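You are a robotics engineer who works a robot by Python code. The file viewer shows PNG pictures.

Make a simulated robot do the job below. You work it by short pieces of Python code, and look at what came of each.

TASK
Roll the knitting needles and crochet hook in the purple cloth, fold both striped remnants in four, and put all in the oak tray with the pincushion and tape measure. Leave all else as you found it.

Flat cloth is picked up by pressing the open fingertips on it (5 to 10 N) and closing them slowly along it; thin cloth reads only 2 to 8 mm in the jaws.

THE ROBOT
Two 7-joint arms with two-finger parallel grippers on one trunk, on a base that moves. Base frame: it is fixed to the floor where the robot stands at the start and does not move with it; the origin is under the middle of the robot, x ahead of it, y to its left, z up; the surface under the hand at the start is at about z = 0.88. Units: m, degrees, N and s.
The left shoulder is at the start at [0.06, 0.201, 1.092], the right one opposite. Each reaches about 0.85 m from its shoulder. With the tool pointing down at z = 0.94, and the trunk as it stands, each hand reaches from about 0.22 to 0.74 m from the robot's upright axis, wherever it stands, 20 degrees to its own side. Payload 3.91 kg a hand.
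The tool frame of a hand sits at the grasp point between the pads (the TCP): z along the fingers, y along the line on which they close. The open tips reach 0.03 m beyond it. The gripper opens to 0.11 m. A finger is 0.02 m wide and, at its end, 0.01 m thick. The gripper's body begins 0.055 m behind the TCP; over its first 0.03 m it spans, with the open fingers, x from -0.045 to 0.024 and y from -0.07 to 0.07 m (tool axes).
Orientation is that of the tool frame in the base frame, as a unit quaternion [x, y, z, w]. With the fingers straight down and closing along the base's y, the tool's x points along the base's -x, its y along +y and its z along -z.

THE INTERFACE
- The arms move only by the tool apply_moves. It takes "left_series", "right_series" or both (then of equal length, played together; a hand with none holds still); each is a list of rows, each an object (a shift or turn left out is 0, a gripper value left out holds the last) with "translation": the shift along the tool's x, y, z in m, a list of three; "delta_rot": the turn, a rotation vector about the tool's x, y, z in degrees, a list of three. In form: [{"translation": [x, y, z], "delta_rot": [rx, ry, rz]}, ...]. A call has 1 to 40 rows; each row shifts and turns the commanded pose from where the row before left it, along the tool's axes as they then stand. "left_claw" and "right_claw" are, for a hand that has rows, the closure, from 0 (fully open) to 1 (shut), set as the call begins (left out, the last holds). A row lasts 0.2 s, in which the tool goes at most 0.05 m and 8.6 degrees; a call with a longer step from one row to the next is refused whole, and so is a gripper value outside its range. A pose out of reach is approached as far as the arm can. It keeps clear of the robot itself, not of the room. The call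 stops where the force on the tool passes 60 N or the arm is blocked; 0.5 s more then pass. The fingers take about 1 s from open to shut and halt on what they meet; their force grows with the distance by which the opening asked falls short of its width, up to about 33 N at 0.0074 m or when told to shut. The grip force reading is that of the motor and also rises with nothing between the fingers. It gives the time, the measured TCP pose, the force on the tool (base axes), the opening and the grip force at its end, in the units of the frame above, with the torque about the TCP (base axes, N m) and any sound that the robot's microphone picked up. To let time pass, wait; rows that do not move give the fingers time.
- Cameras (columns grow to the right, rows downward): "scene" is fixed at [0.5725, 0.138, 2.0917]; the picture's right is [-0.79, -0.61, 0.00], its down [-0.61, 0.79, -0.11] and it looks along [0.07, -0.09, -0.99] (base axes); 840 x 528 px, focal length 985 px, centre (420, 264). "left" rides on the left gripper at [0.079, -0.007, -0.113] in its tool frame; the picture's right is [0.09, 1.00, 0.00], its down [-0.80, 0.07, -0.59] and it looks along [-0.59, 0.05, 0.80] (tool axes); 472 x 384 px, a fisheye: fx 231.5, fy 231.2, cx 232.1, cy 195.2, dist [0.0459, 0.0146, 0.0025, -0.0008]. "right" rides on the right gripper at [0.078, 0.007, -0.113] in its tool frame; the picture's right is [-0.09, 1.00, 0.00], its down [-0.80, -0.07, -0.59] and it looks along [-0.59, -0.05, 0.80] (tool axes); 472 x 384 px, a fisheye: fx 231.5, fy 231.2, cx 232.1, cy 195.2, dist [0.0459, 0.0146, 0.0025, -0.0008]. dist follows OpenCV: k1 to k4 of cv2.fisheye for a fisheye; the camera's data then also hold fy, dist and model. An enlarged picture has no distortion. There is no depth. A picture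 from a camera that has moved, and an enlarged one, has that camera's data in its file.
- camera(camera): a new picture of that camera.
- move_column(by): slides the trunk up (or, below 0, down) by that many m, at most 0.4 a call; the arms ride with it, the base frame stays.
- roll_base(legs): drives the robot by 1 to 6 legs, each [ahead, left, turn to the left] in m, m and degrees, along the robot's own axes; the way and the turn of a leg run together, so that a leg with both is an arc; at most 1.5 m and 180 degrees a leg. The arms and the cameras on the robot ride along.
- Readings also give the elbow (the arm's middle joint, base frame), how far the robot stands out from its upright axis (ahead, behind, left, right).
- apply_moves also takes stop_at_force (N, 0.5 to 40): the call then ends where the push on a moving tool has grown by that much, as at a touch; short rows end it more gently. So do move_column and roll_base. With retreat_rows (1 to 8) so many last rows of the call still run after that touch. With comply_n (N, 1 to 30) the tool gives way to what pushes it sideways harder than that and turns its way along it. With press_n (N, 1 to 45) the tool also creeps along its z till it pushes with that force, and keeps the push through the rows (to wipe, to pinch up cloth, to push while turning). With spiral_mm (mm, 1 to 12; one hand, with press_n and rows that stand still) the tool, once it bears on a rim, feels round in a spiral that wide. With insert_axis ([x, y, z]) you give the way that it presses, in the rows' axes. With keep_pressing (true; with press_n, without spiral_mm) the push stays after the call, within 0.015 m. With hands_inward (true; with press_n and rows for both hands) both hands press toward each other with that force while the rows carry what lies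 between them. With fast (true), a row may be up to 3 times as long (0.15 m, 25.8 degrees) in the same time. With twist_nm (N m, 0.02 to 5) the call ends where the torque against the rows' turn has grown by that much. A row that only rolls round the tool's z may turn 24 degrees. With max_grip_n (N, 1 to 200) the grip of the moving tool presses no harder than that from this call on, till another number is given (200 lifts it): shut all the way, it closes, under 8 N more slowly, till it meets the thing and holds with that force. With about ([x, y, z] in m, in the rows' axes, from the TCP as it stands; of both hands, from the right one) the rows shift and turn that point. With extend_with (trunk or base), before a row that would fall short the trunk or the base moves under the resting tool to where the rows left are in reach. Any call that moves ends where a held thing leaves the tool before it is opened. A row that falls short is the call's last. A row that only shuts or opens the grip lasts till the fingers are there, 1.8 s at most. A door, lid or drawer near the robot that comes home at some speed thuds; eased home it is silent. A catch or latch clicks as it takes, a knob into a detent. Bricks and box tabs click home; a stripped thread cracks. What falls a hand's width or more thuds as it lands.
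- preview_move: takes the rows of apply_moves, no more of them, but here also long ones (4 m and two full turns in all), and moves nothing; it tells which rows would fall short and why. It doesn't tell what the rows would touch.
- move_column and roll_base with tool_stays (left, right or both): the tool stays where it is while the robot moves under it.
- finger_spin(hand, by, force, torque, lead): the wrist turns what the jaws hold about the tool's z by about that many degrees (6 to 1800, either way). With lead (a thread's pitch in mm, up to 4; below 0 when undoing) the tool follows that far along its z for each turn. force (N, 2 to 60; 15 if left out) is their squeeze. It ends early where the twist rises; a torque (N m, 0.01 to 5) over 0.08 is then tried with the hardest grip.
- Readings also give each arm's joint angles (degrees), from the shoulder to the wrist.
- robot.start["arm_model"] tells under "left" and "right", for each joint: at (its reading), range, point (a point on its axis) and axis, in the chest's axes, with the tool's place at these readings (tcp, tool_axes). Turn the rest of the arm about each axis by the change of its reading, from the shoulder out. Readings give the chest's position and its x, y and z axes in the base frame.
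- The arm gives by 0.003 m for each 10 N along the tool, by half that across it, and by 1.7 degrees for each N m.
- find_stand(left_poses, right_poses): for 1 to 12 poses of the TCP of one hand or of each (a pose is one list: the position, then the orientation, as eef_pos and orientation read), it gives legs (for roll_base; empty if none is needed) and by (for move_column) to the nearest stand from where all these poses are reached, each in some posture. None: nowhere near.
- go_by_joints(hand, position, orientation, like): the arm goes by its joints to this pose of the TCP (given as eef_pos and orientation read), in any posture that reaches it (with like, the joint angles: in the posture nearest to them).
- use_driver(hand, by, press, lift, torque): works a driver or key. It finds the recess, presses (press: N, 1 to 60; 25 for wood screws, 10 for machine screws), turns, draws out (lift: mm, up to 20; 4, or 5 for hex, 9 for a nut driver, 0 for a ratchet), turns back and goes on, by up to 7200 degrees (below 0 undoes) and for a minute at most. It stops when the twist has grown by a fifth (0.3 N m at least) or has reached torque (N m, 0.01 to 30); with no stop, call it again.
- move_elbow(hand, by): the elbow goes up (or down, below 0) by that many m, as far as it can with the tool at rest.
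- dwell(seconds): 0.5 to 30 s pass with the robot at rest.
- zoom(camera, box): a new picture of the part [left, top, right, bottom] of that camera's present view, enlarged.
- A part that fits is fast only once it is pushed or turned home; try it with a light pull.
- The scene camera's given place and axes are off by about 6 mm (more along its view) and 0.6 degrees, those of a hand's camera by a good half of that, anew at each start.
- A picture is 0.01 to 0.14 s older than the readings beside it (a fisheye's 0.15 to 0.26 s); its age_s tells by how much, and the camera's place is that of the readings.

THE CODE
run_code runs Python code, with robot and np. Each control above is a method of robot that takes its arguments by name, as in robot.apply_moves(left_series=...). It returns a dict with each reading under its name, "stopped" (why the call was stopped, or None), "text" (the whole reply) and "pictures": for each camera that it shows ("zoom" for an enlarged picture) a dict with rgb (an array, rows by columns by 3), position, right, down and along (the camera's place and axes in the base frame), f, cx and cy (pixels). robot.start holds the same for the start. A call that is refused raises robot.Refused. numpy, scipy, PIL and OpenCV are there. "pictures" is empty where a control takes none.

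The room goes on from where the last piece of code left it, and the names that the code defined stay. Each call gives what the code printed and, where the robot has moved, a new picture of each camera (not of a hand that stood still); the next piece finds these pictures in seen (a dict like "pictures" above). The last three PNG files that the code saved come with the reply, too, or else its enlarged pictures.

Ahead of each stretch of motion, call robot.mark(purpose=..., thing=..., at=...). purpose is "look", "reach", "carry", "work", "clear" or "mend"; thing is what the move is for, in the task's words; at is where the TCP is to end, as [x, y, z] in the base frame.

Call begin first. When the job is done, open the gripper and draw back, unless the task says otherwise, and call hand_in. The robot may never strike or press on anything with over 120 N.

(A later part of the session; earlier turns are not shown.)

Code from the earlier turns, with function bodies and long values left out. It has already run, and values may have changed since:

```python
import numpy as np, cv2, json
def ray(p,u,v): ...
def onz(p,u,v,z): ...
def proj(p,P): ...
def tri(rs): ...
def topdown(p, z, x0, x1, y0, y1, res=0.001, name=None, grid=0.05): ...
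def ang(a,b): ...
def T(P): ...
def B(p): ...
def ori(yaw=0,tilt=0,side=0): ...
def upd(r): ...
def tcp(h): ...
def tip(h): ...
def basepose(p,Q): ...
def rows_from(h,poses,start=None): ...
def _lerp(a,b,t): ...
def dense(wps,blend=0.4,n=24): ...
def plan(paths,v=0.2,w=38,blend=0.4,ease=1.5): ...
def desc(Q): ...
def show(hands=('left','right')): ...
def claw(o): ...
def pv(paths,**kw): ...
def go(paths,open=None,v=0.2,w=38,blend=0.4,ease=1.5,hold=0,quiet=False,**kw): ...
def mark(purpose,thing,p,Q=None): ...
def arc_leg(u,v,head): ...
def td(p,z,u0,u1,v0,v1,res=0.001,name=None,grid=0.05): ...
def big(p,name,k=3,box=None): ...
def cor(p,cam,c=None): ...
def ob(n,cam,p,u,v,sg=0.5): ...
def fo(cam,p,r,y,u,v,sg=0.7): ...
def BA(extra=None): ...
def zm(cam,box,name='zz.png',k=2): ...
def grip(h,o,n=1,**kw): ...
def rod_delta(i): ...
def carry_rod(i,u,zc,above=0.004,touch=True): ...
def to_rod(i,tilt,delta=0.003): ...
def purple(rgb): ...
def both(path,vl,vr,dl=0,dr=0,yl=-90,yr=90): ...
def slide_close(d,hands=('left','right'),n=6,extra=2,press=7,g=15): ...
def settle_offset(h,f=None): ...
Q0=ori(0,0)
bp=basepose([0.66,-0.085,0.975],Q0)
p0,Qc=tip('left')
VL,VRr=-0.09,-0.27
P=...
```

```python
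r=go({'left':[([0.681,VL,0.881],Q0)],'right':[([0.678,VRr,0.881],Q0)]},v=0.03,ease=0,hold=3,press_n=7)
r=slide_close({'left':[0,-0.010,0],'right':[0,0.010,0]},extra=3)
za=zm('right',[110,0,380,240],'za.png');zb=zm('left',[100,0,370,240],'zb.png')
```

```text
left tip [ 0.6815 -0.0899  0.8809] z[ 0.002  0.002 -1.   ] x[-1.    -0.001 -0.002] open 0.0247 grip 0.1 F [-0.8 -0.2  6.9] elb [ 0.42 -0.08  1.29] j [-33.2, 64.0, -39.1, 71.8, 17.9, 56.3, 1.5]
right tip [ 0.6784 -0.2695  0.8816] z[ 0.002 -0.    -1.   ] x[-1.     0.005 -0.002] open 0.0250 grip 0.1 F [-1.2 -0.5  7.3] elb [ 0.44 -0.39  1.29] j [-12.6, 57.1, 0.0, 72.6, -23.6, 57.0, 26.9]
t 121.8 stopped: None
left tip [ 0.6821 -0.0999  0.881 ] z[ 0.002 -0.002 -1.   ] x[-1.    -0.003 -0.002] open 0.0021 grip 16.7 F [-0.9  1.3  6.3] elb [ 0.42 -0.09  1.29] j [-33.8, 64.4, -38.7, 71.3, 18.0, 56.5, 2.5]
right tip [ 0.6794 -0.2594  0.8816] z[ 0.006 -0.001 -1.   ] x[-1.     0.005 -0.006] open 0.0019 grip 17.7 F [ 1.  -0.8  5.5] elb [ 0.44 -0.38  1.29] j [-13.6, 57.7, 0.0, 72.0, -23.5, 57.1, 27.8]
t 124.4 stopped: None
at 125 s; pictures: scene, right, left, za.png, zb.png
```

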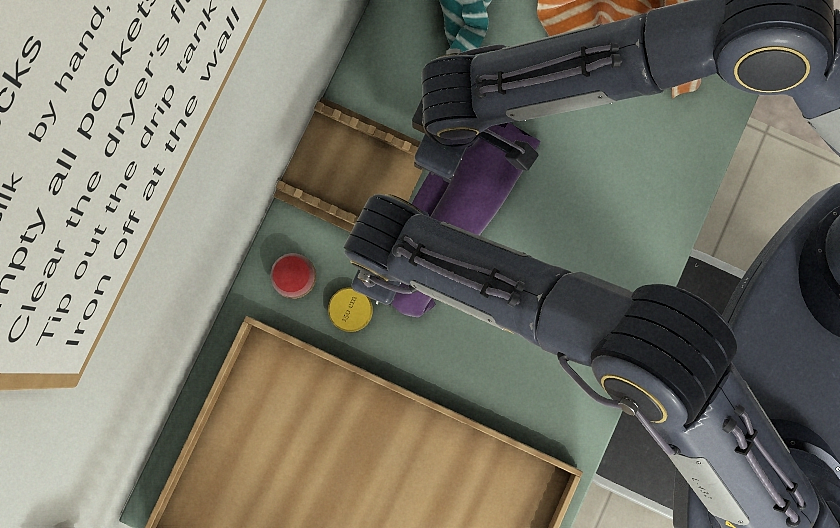

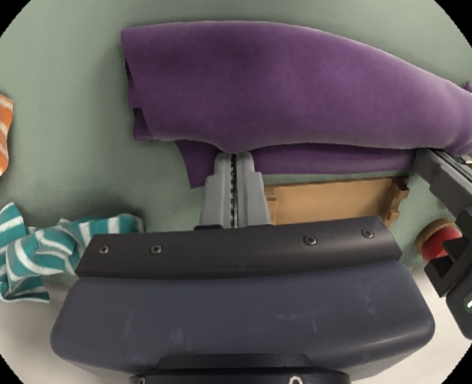

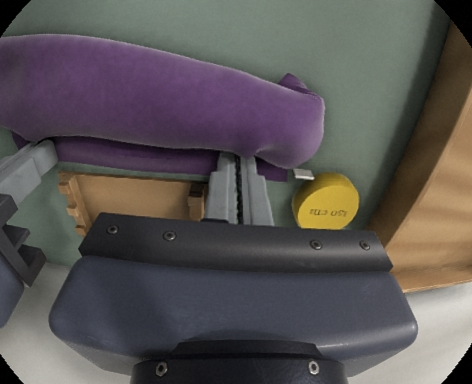

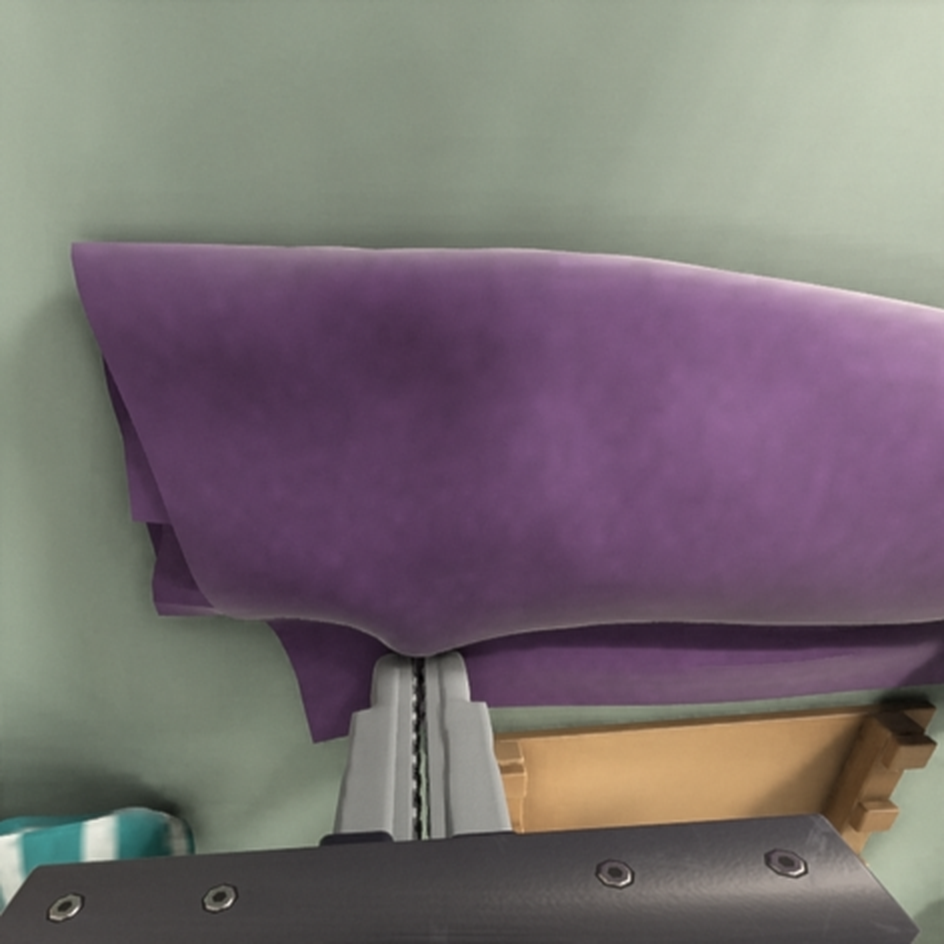

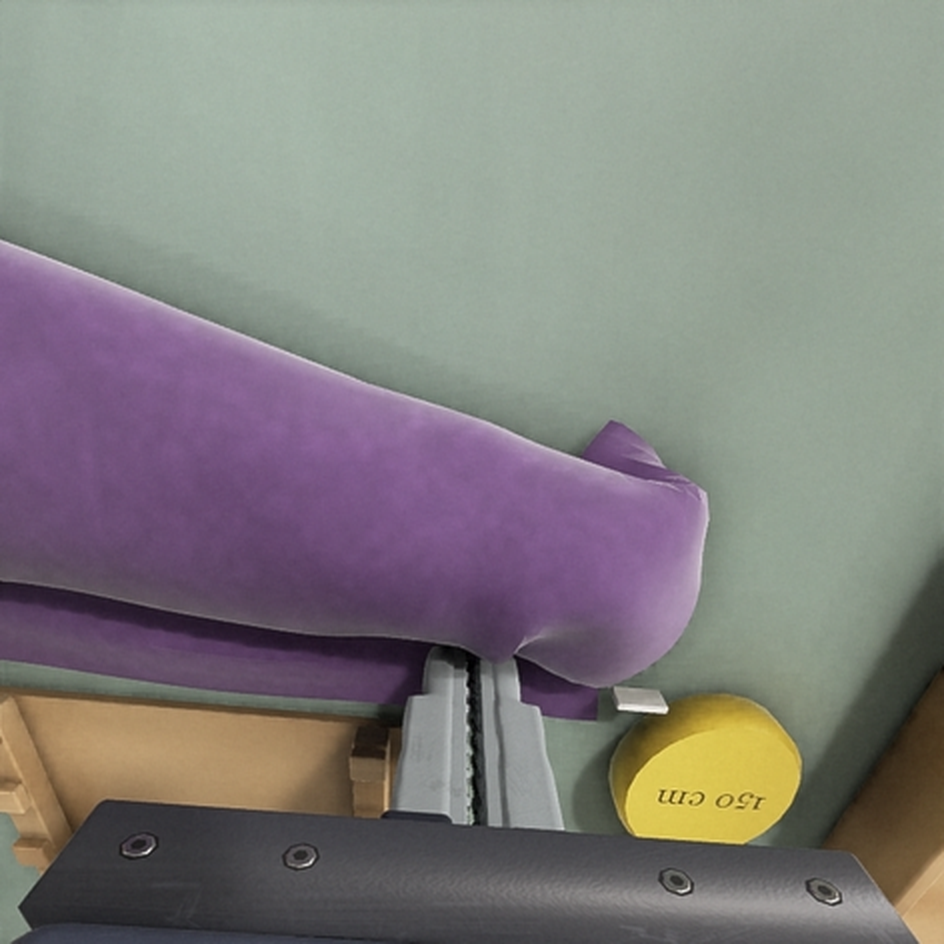

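```python
VL,VRr=-0.10,-0.26
P=both([(0.681,0.912,0),(0.662,0.957,4),(0.61,0.978,10),(0.552,0.958,17),(0.517,0.915,22)],VL,VRr,0.002,-0.002,0,0)
pv(P,v=0.1)
r=go(P,v=0.1,hold=1)
za=zm('right',[60,0,410,240],'za.png');zb=zm('left',[60,0,410,240],'zb.png')
zs=zm('scene',[380,90,660,370],'zs.png',k=2)
```

```text
rows 15 every row is in reach
left tip [ 0.5183 -0.0997  0.9124] z[ 0.374  0.002 -0.928] x[-0.928  0.002 -0.374] open 0.0021 grip 16.0 F [0.3 0.  0. ] elb [ 0.26 -0.09  1.4 ] j [-64.4, 43.1, -46.9, 126.7, 13.9, 9.9, 12.0]
right tip [ 0.5136 -0.2609  0.9122] z[ 0.37   0.005 -0.929] x[-0.929 -0.004 -0.37 ] open 0.0018 grip 16.9 F [-0.  -0.5  0.1] elb [ 0.3  -0.34  1.4 ] j [-47.2, 34.6, -25.2, 127.5, -55.3, 15.5, 76.2]
t 128.2 stopped: None
at 129 s; pictures: scene, right, left, za.png, zb.png, zs.png
```

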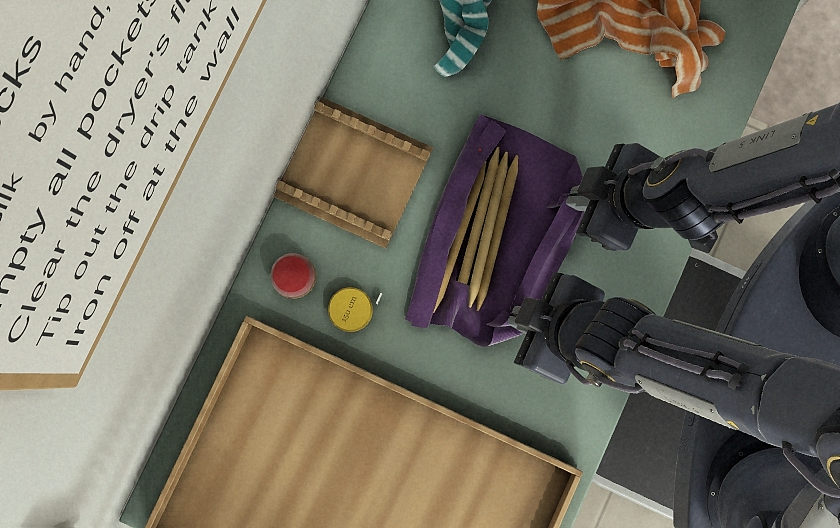

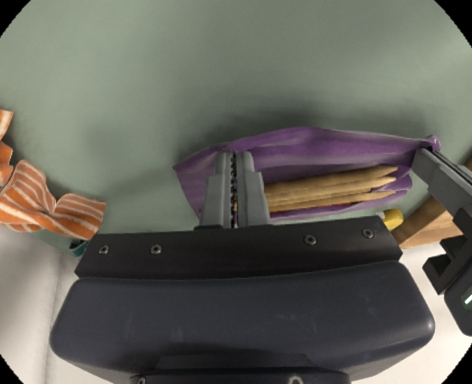

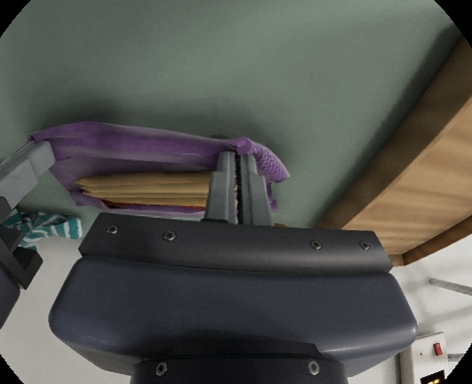

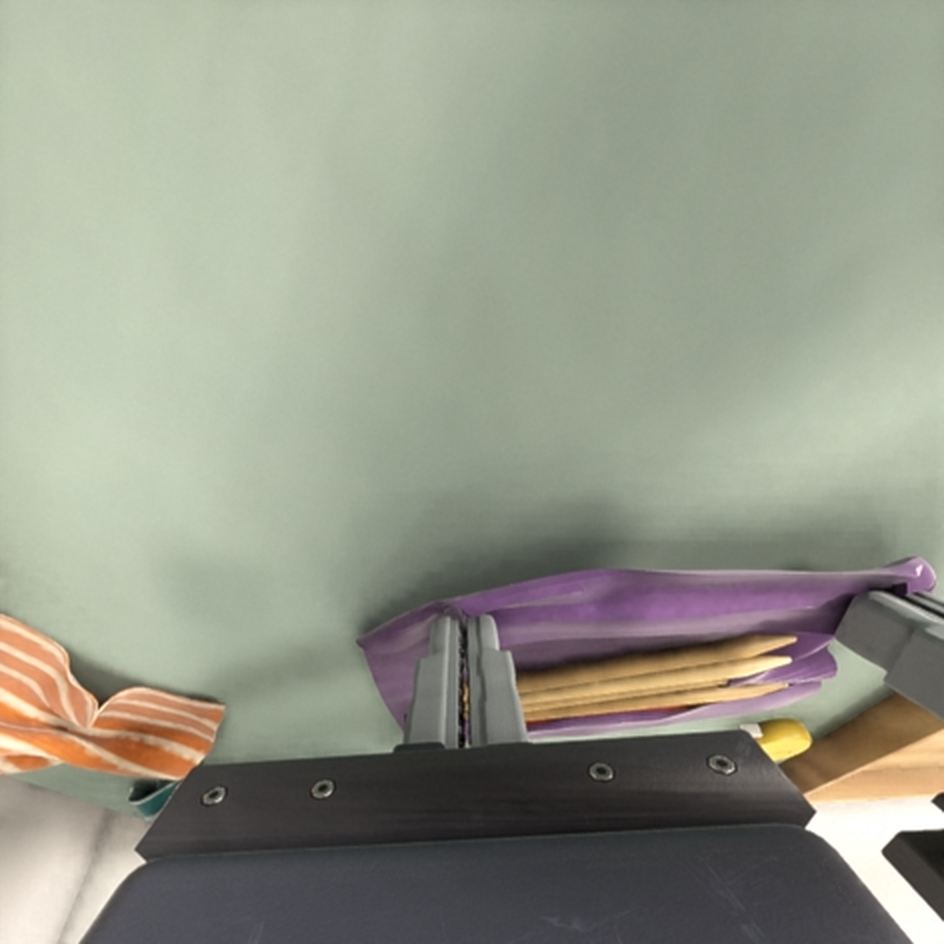

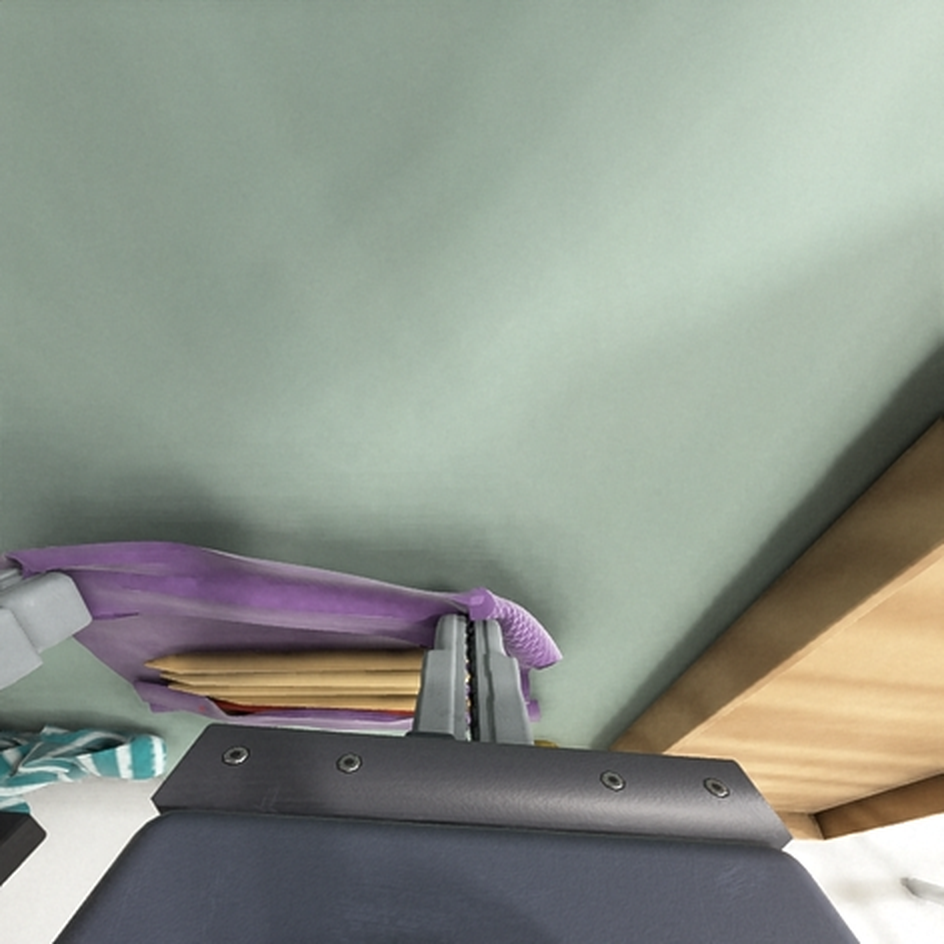

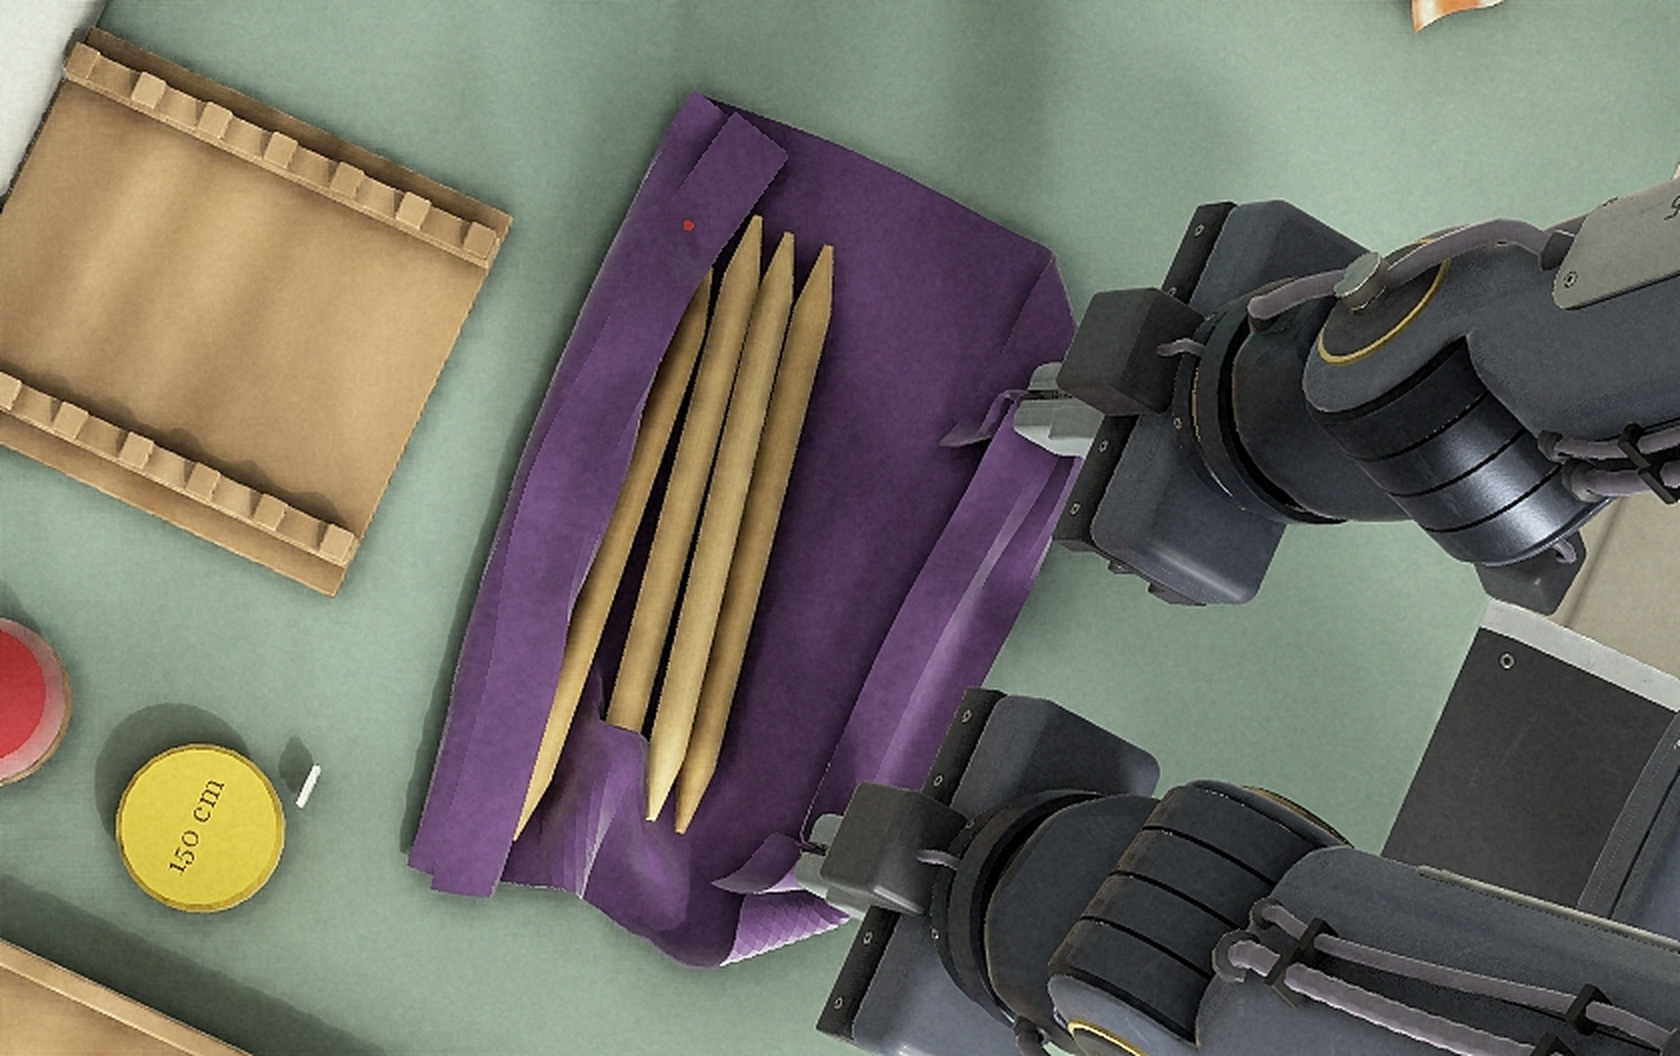

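```python
P=both([(0.503,0.888,20)],VL,VRr,0.0,0.0,0,0)
r=go(P,v=0.05,hold=1)
zs=zm('scene',[390,100,610,360],'zs.png',k=1)
td(cor(zs,'scene'),0.888,0.48,0.68,-0.36,0.0,0.00025,'td.png',grid=0.02);
za=zm('right',[190,130,430,250],'za.png',k=3)
```

```text
left tip [ 0.5029 -0.1007  0.8877] z[ 0.343 -0.    -0.939] x[-0.939 -0.002 -0.343] open 0.0021 grip 16.9 F [0.5 0.2 0.4] elb [ 0.28 -0.09  1.39] j [-60.8, 45.2, -42.3, 128.5, 15.1, 6.2, 12.1]
right tip [ 0.5035 -0.2592  0.8881] z[ 0.342 -0.002 -0.94 ] x[-0.94  -0.001 -0.342] open 0.0018 grip 17.4 F [-0.2 -0.4  0.4] elb [ 0.31 -0.32  1.39] j [-49.1, 39.7, -27.9, 128.3, -56.4, 11.1, 79.8]
t 130.1 stopped: None
at 130 s; pictures: scene, right, left, zs.png, td.png, za.png
```

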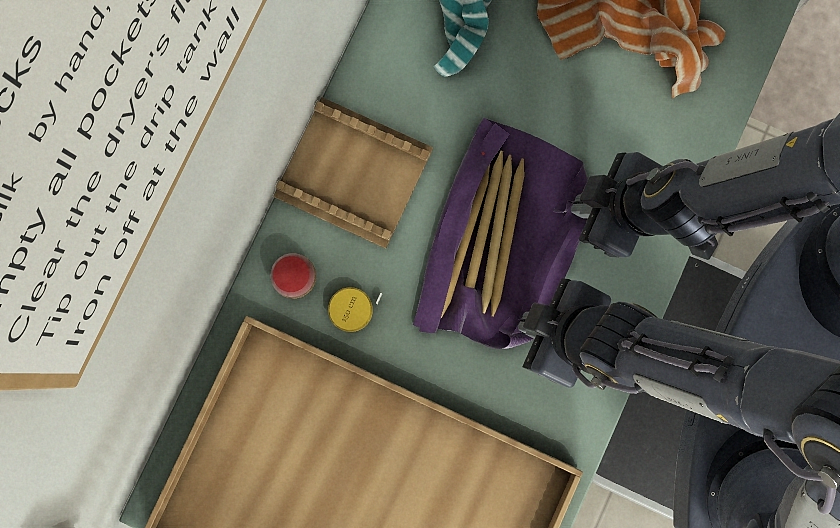

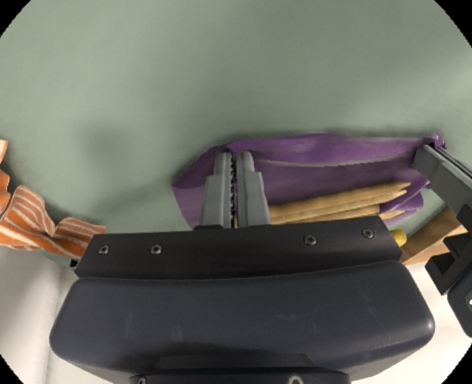

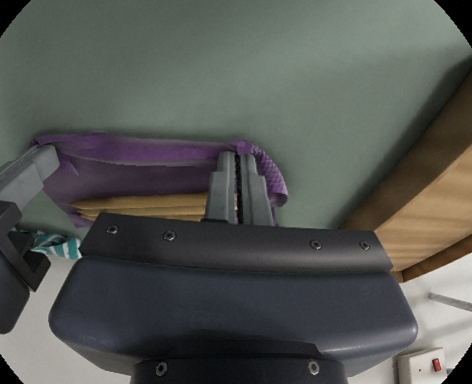

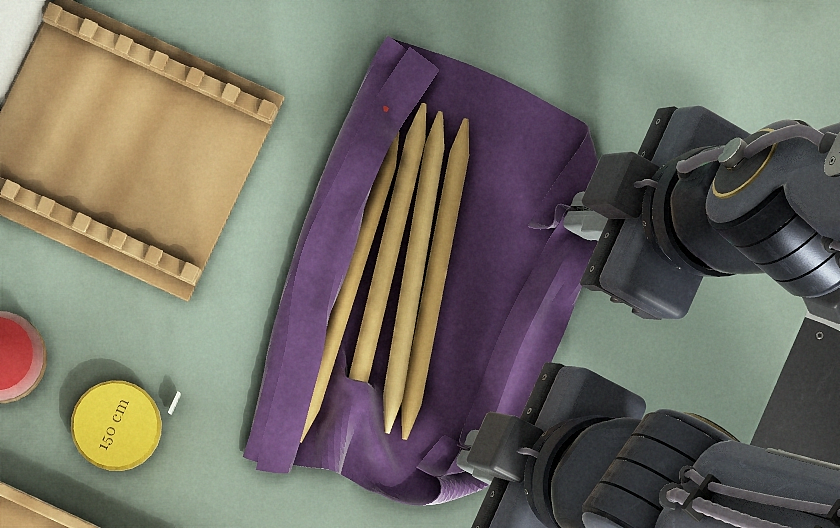

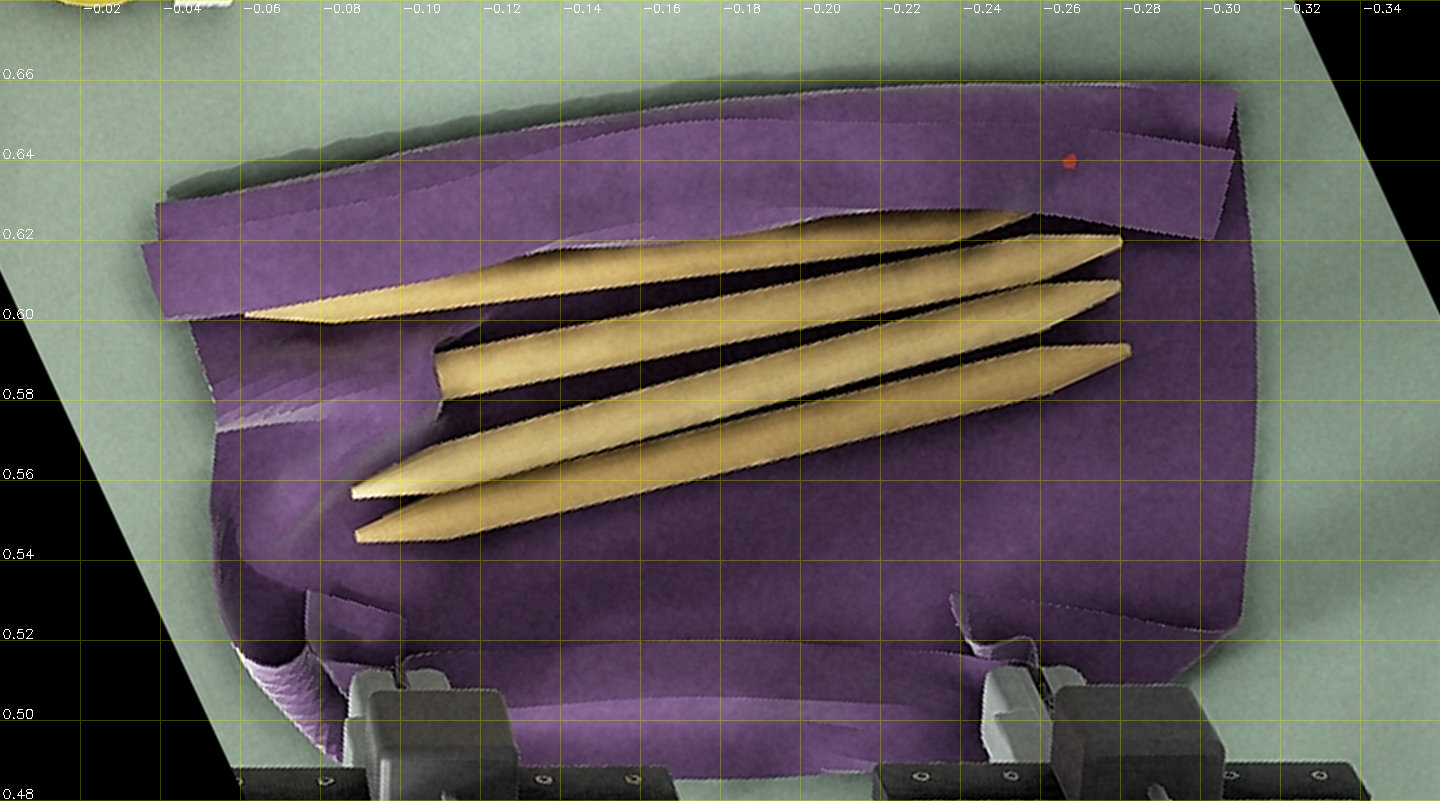

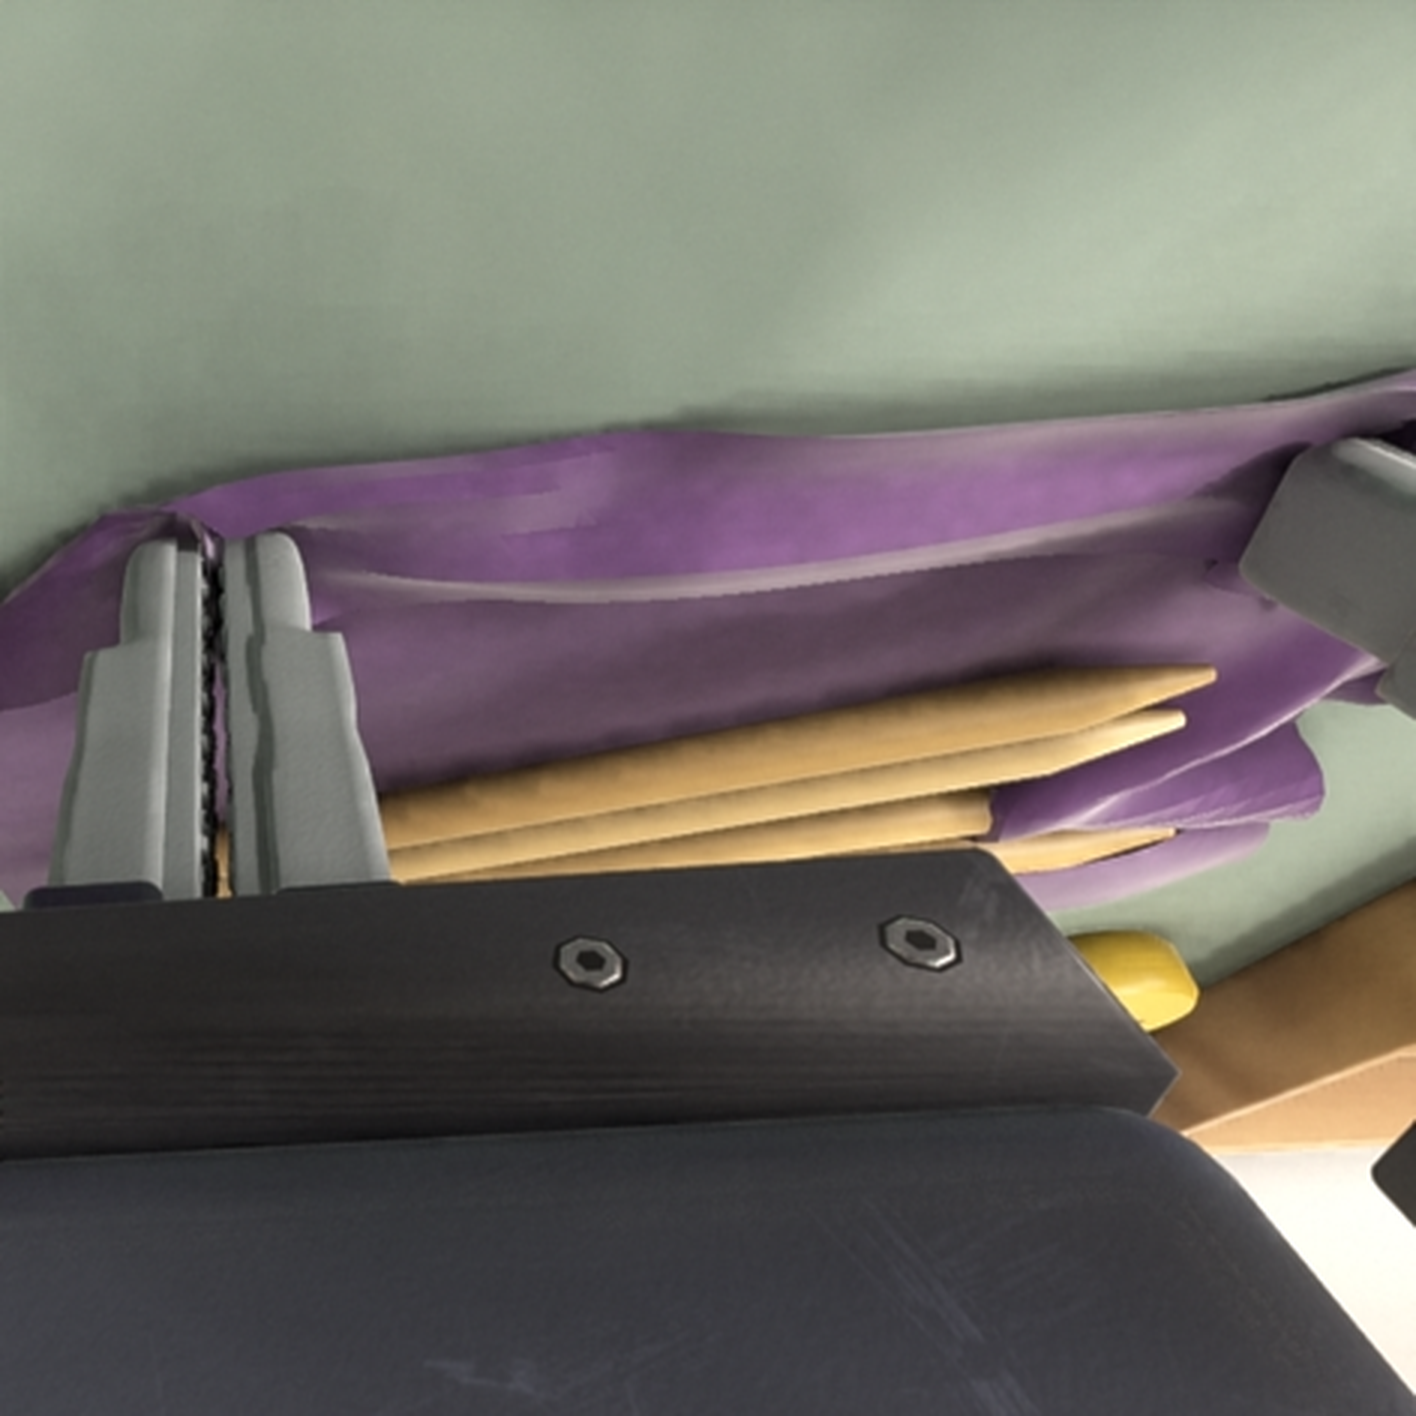

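```python
r=grip(['left','right'],0.03)
P=both([(0.499,0.905,18),(0.505,0.925,10)],VL,VRr,0.0,0.0,0,0)
r=go(P,v=0.06,hold=1)
zs=zm('scene',[390,100,630,380],'zs.png',k=1)
td(cor(zs,'scene'),0.885,0.44,0.68,-0.36,0.0,0.00025,'td.png',grid=0.02);
za=zm('right',[150,90,430,240],'za.png',k=3);zb=zm('left',[40,90,320,240],'zb.png',k=3)
```

```text
left tip [ 0.5026 -0.1004  0.8882] z[ 0.343 -0.    -0.939] x[-0.939 -0.002 -0.343] open 0.0301 grip 0.0 F [ 0.2 -0.   0. ] elb [ 0.28 -0.09  1.39] j [-60.9, 45.1, -42.4, 128.5, 15.0, 6.4, 12.0]
right tip [ 0.5034 -0.2598  0.8885] z[ 0.341 -0.002 -0.94 ] x[-0.94  -0.    -0.341] open 0.0298 grip 0.0 F [-0.2 -0.2 -0.1] elb [ 0.31 -0.32  1.39] j [-48.8, 39.4, -27.7, 128.3, -56.3, 11.3, 79.5]
t 131.2 stopped: None
left tip [ 0.5051 -0.0995  0.9251] z[ 0.17  -0.001 -0.985] x[-0.985  0.002 -0.17 ] open 0.0301 grip 0.0 F [ 0.   0.1 -0.3] elb [ 0.27 -0.07  1.4 ] j [-61.2, 40.2, -46.3, 119.6, 12.0, 28.9, 10.7]
right tip [ 0.5045 -0.2601  0.9248] z[ 0.173  0.003 -0.985] x[-0.985  0.001 -0.173] open 0.0298 grip 0.1 F [-0.3  0.1 -0.3] elb [ 0.32 -0.4   1.39] j [-27.8, 30.9, -3.9, 119.7, -37.7, 34.1, 55.0]
t 132.9 stopped: None
at 133 s; pictures: scene, right, left, td.png, za.png, zb.png
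```

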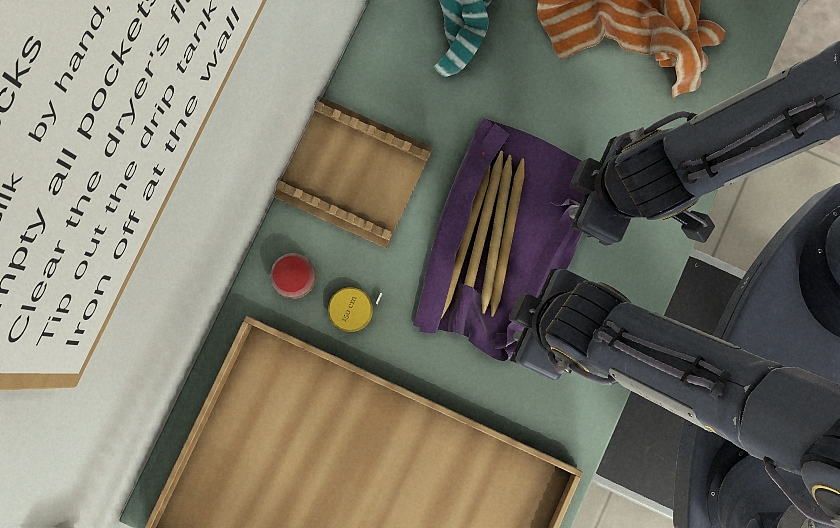

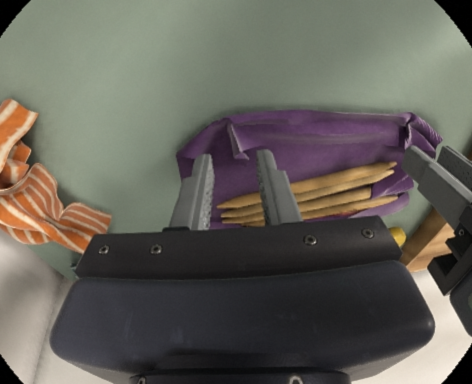

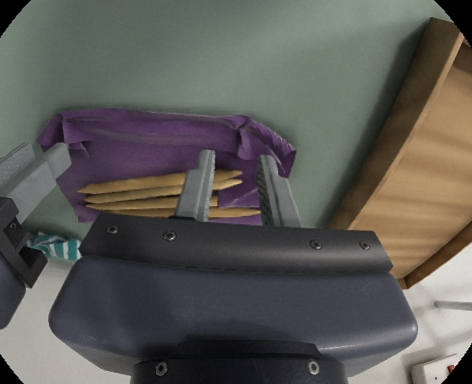

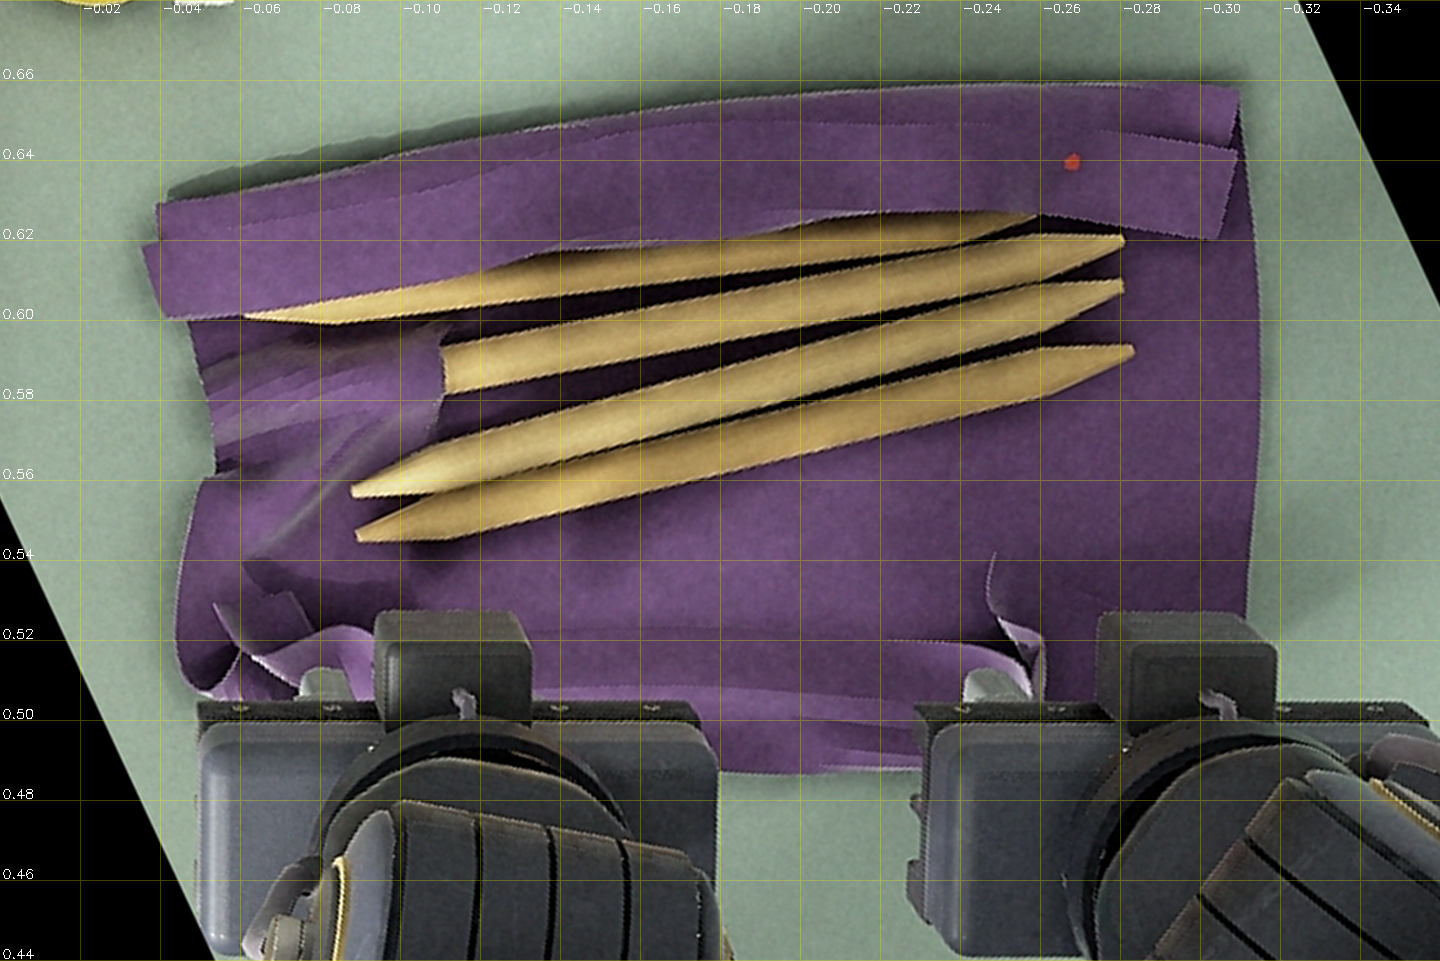

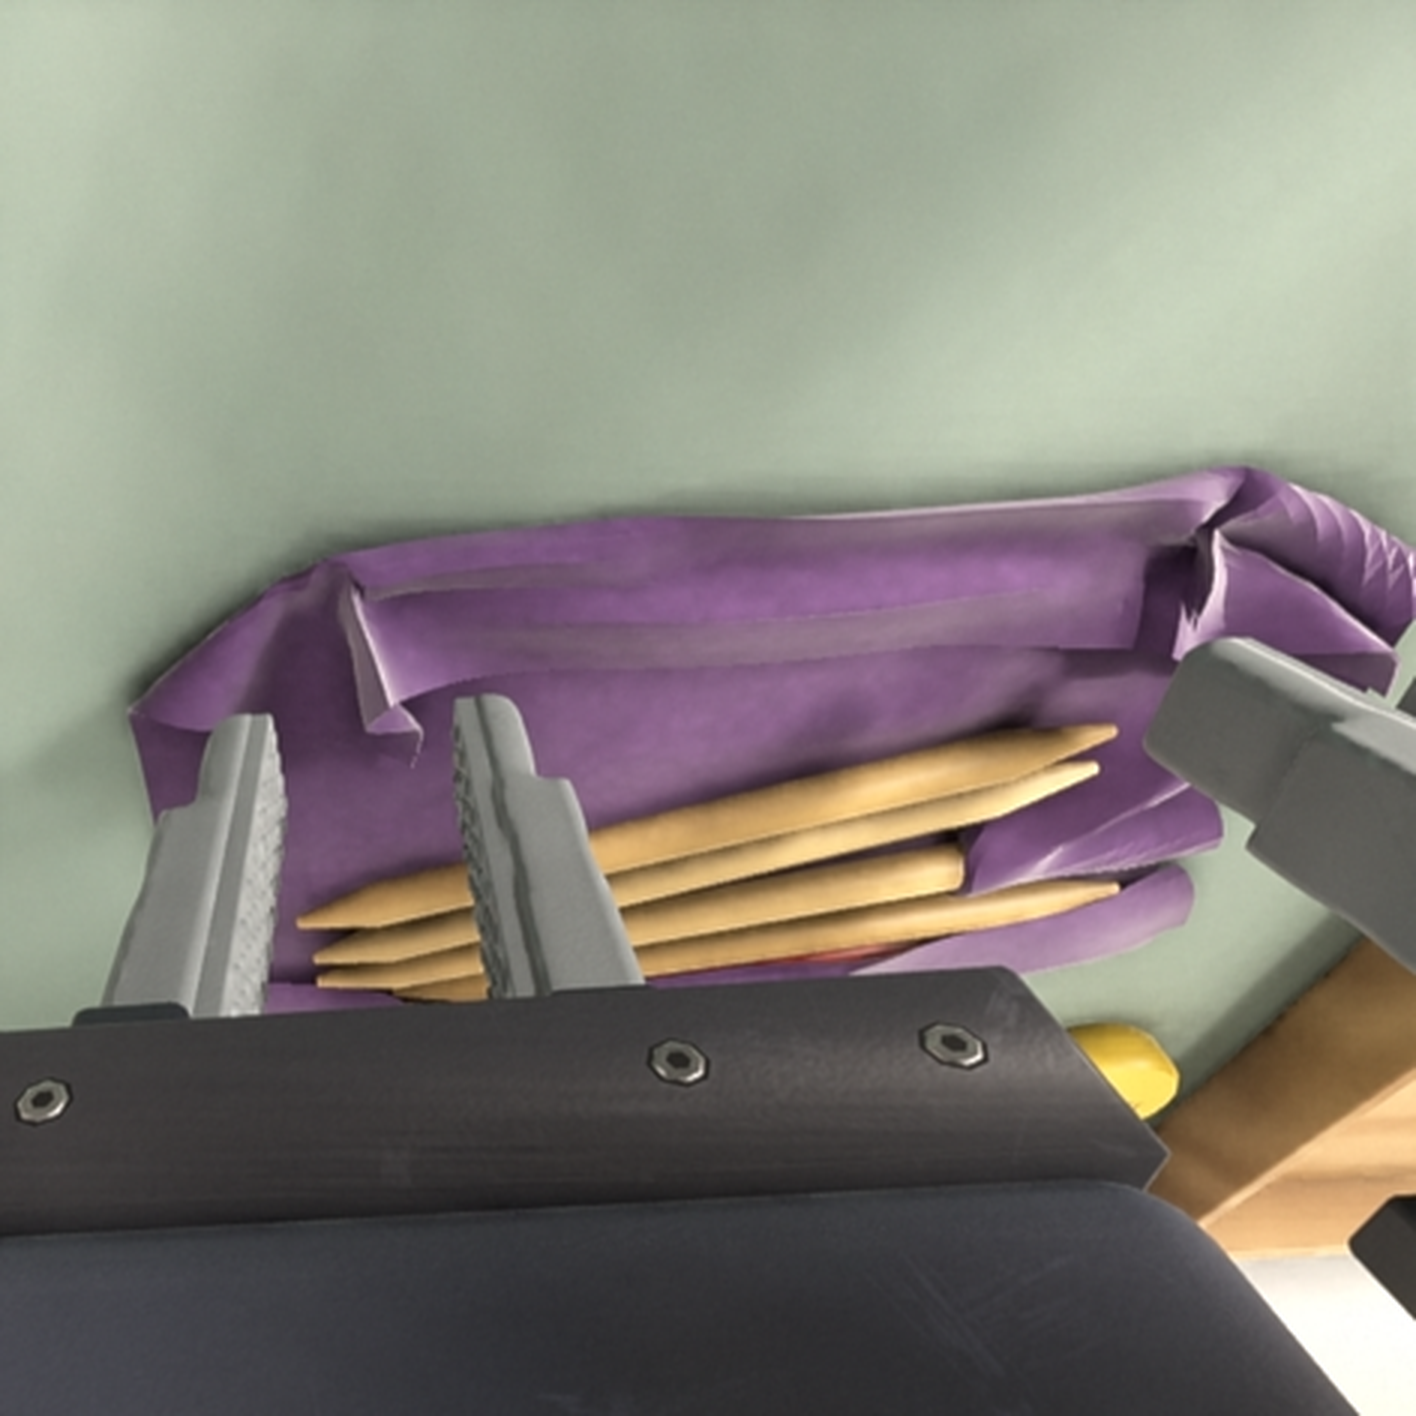

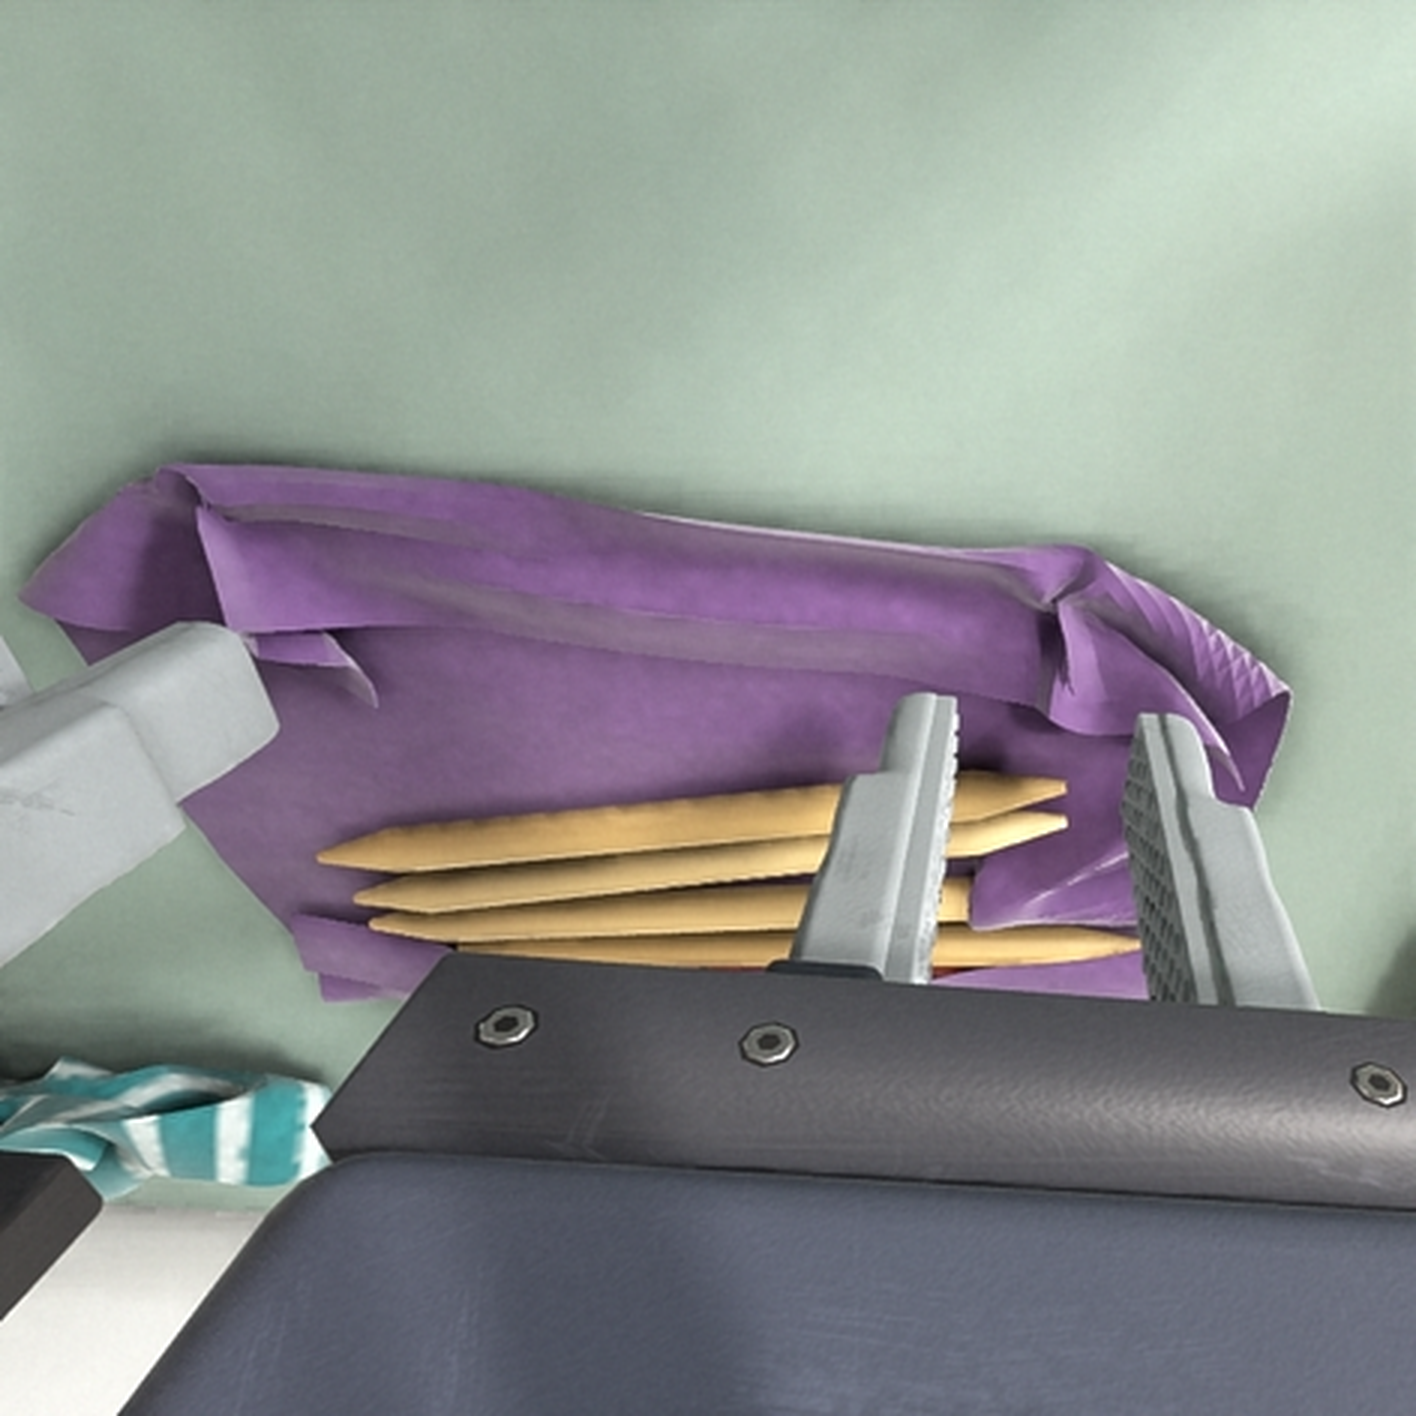

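```python
Qr=ori(100.5,0);Ql=ori(-80,0)
nr=np.array([np.cos(np.radians(10.5)),np.sin(np.radians(10.5)),0])
pin=np.array([0.6085,-0.222,0.892]);pr=pin-nr*0.029
pl=np.array([0.576,-0.063,0.883])
P={'right':[([0.55,-0.255,0.95],ori(55,3)),(pr+[0,0,0.04],Qr),(pr+[0,0,0.018],Qr)],'left':[([0.545,-0.07,0.95],ori(-45,3)),(pl+[0,0,0.05],Ql),(pl+[0,0,0.032],Ql)]}
pv(P)
mark('mend','knitting needle',pr,Qr)
r=go(P,v=0.15,open={'left':0.036,'right':0.05},hold=1)
za=zm('right',[130,20,350,240],'za.png',k=3);zb=zm('left',[130,40,330,240],'zb.png',k=3)
```

```text
rows 15 every row is in reach
right tip [ 0.5802 -0.2269  0.91  ] z[-0.001  0.001 -1.   ] x[ 0.18  -0.984 -0.002] open 0.0498 grip 0.0 F [-0.1 -0.2 -0.1] elb [ 0.41 -0.43  1.32] j [-6.5, 48.0, 21.7, 93.9, -42.1, 57.1, -49.1]
left tip [ 0.5763 -0.064   0.9143] z[ 0.004 -0.002 -1.   ] x[-0.169  0.986 -0.002] open 0.0361 grip 0.0 F [0.2 0.3 0. ] elb [0.36 0.   1.37] j [-29.6, 41.6, -21.9, 99.5, -7.5, 45.4, -62.4]
t 136.5 stopped: None
at 137 s; pictures: scene, right, left, za.png, zb.png
```

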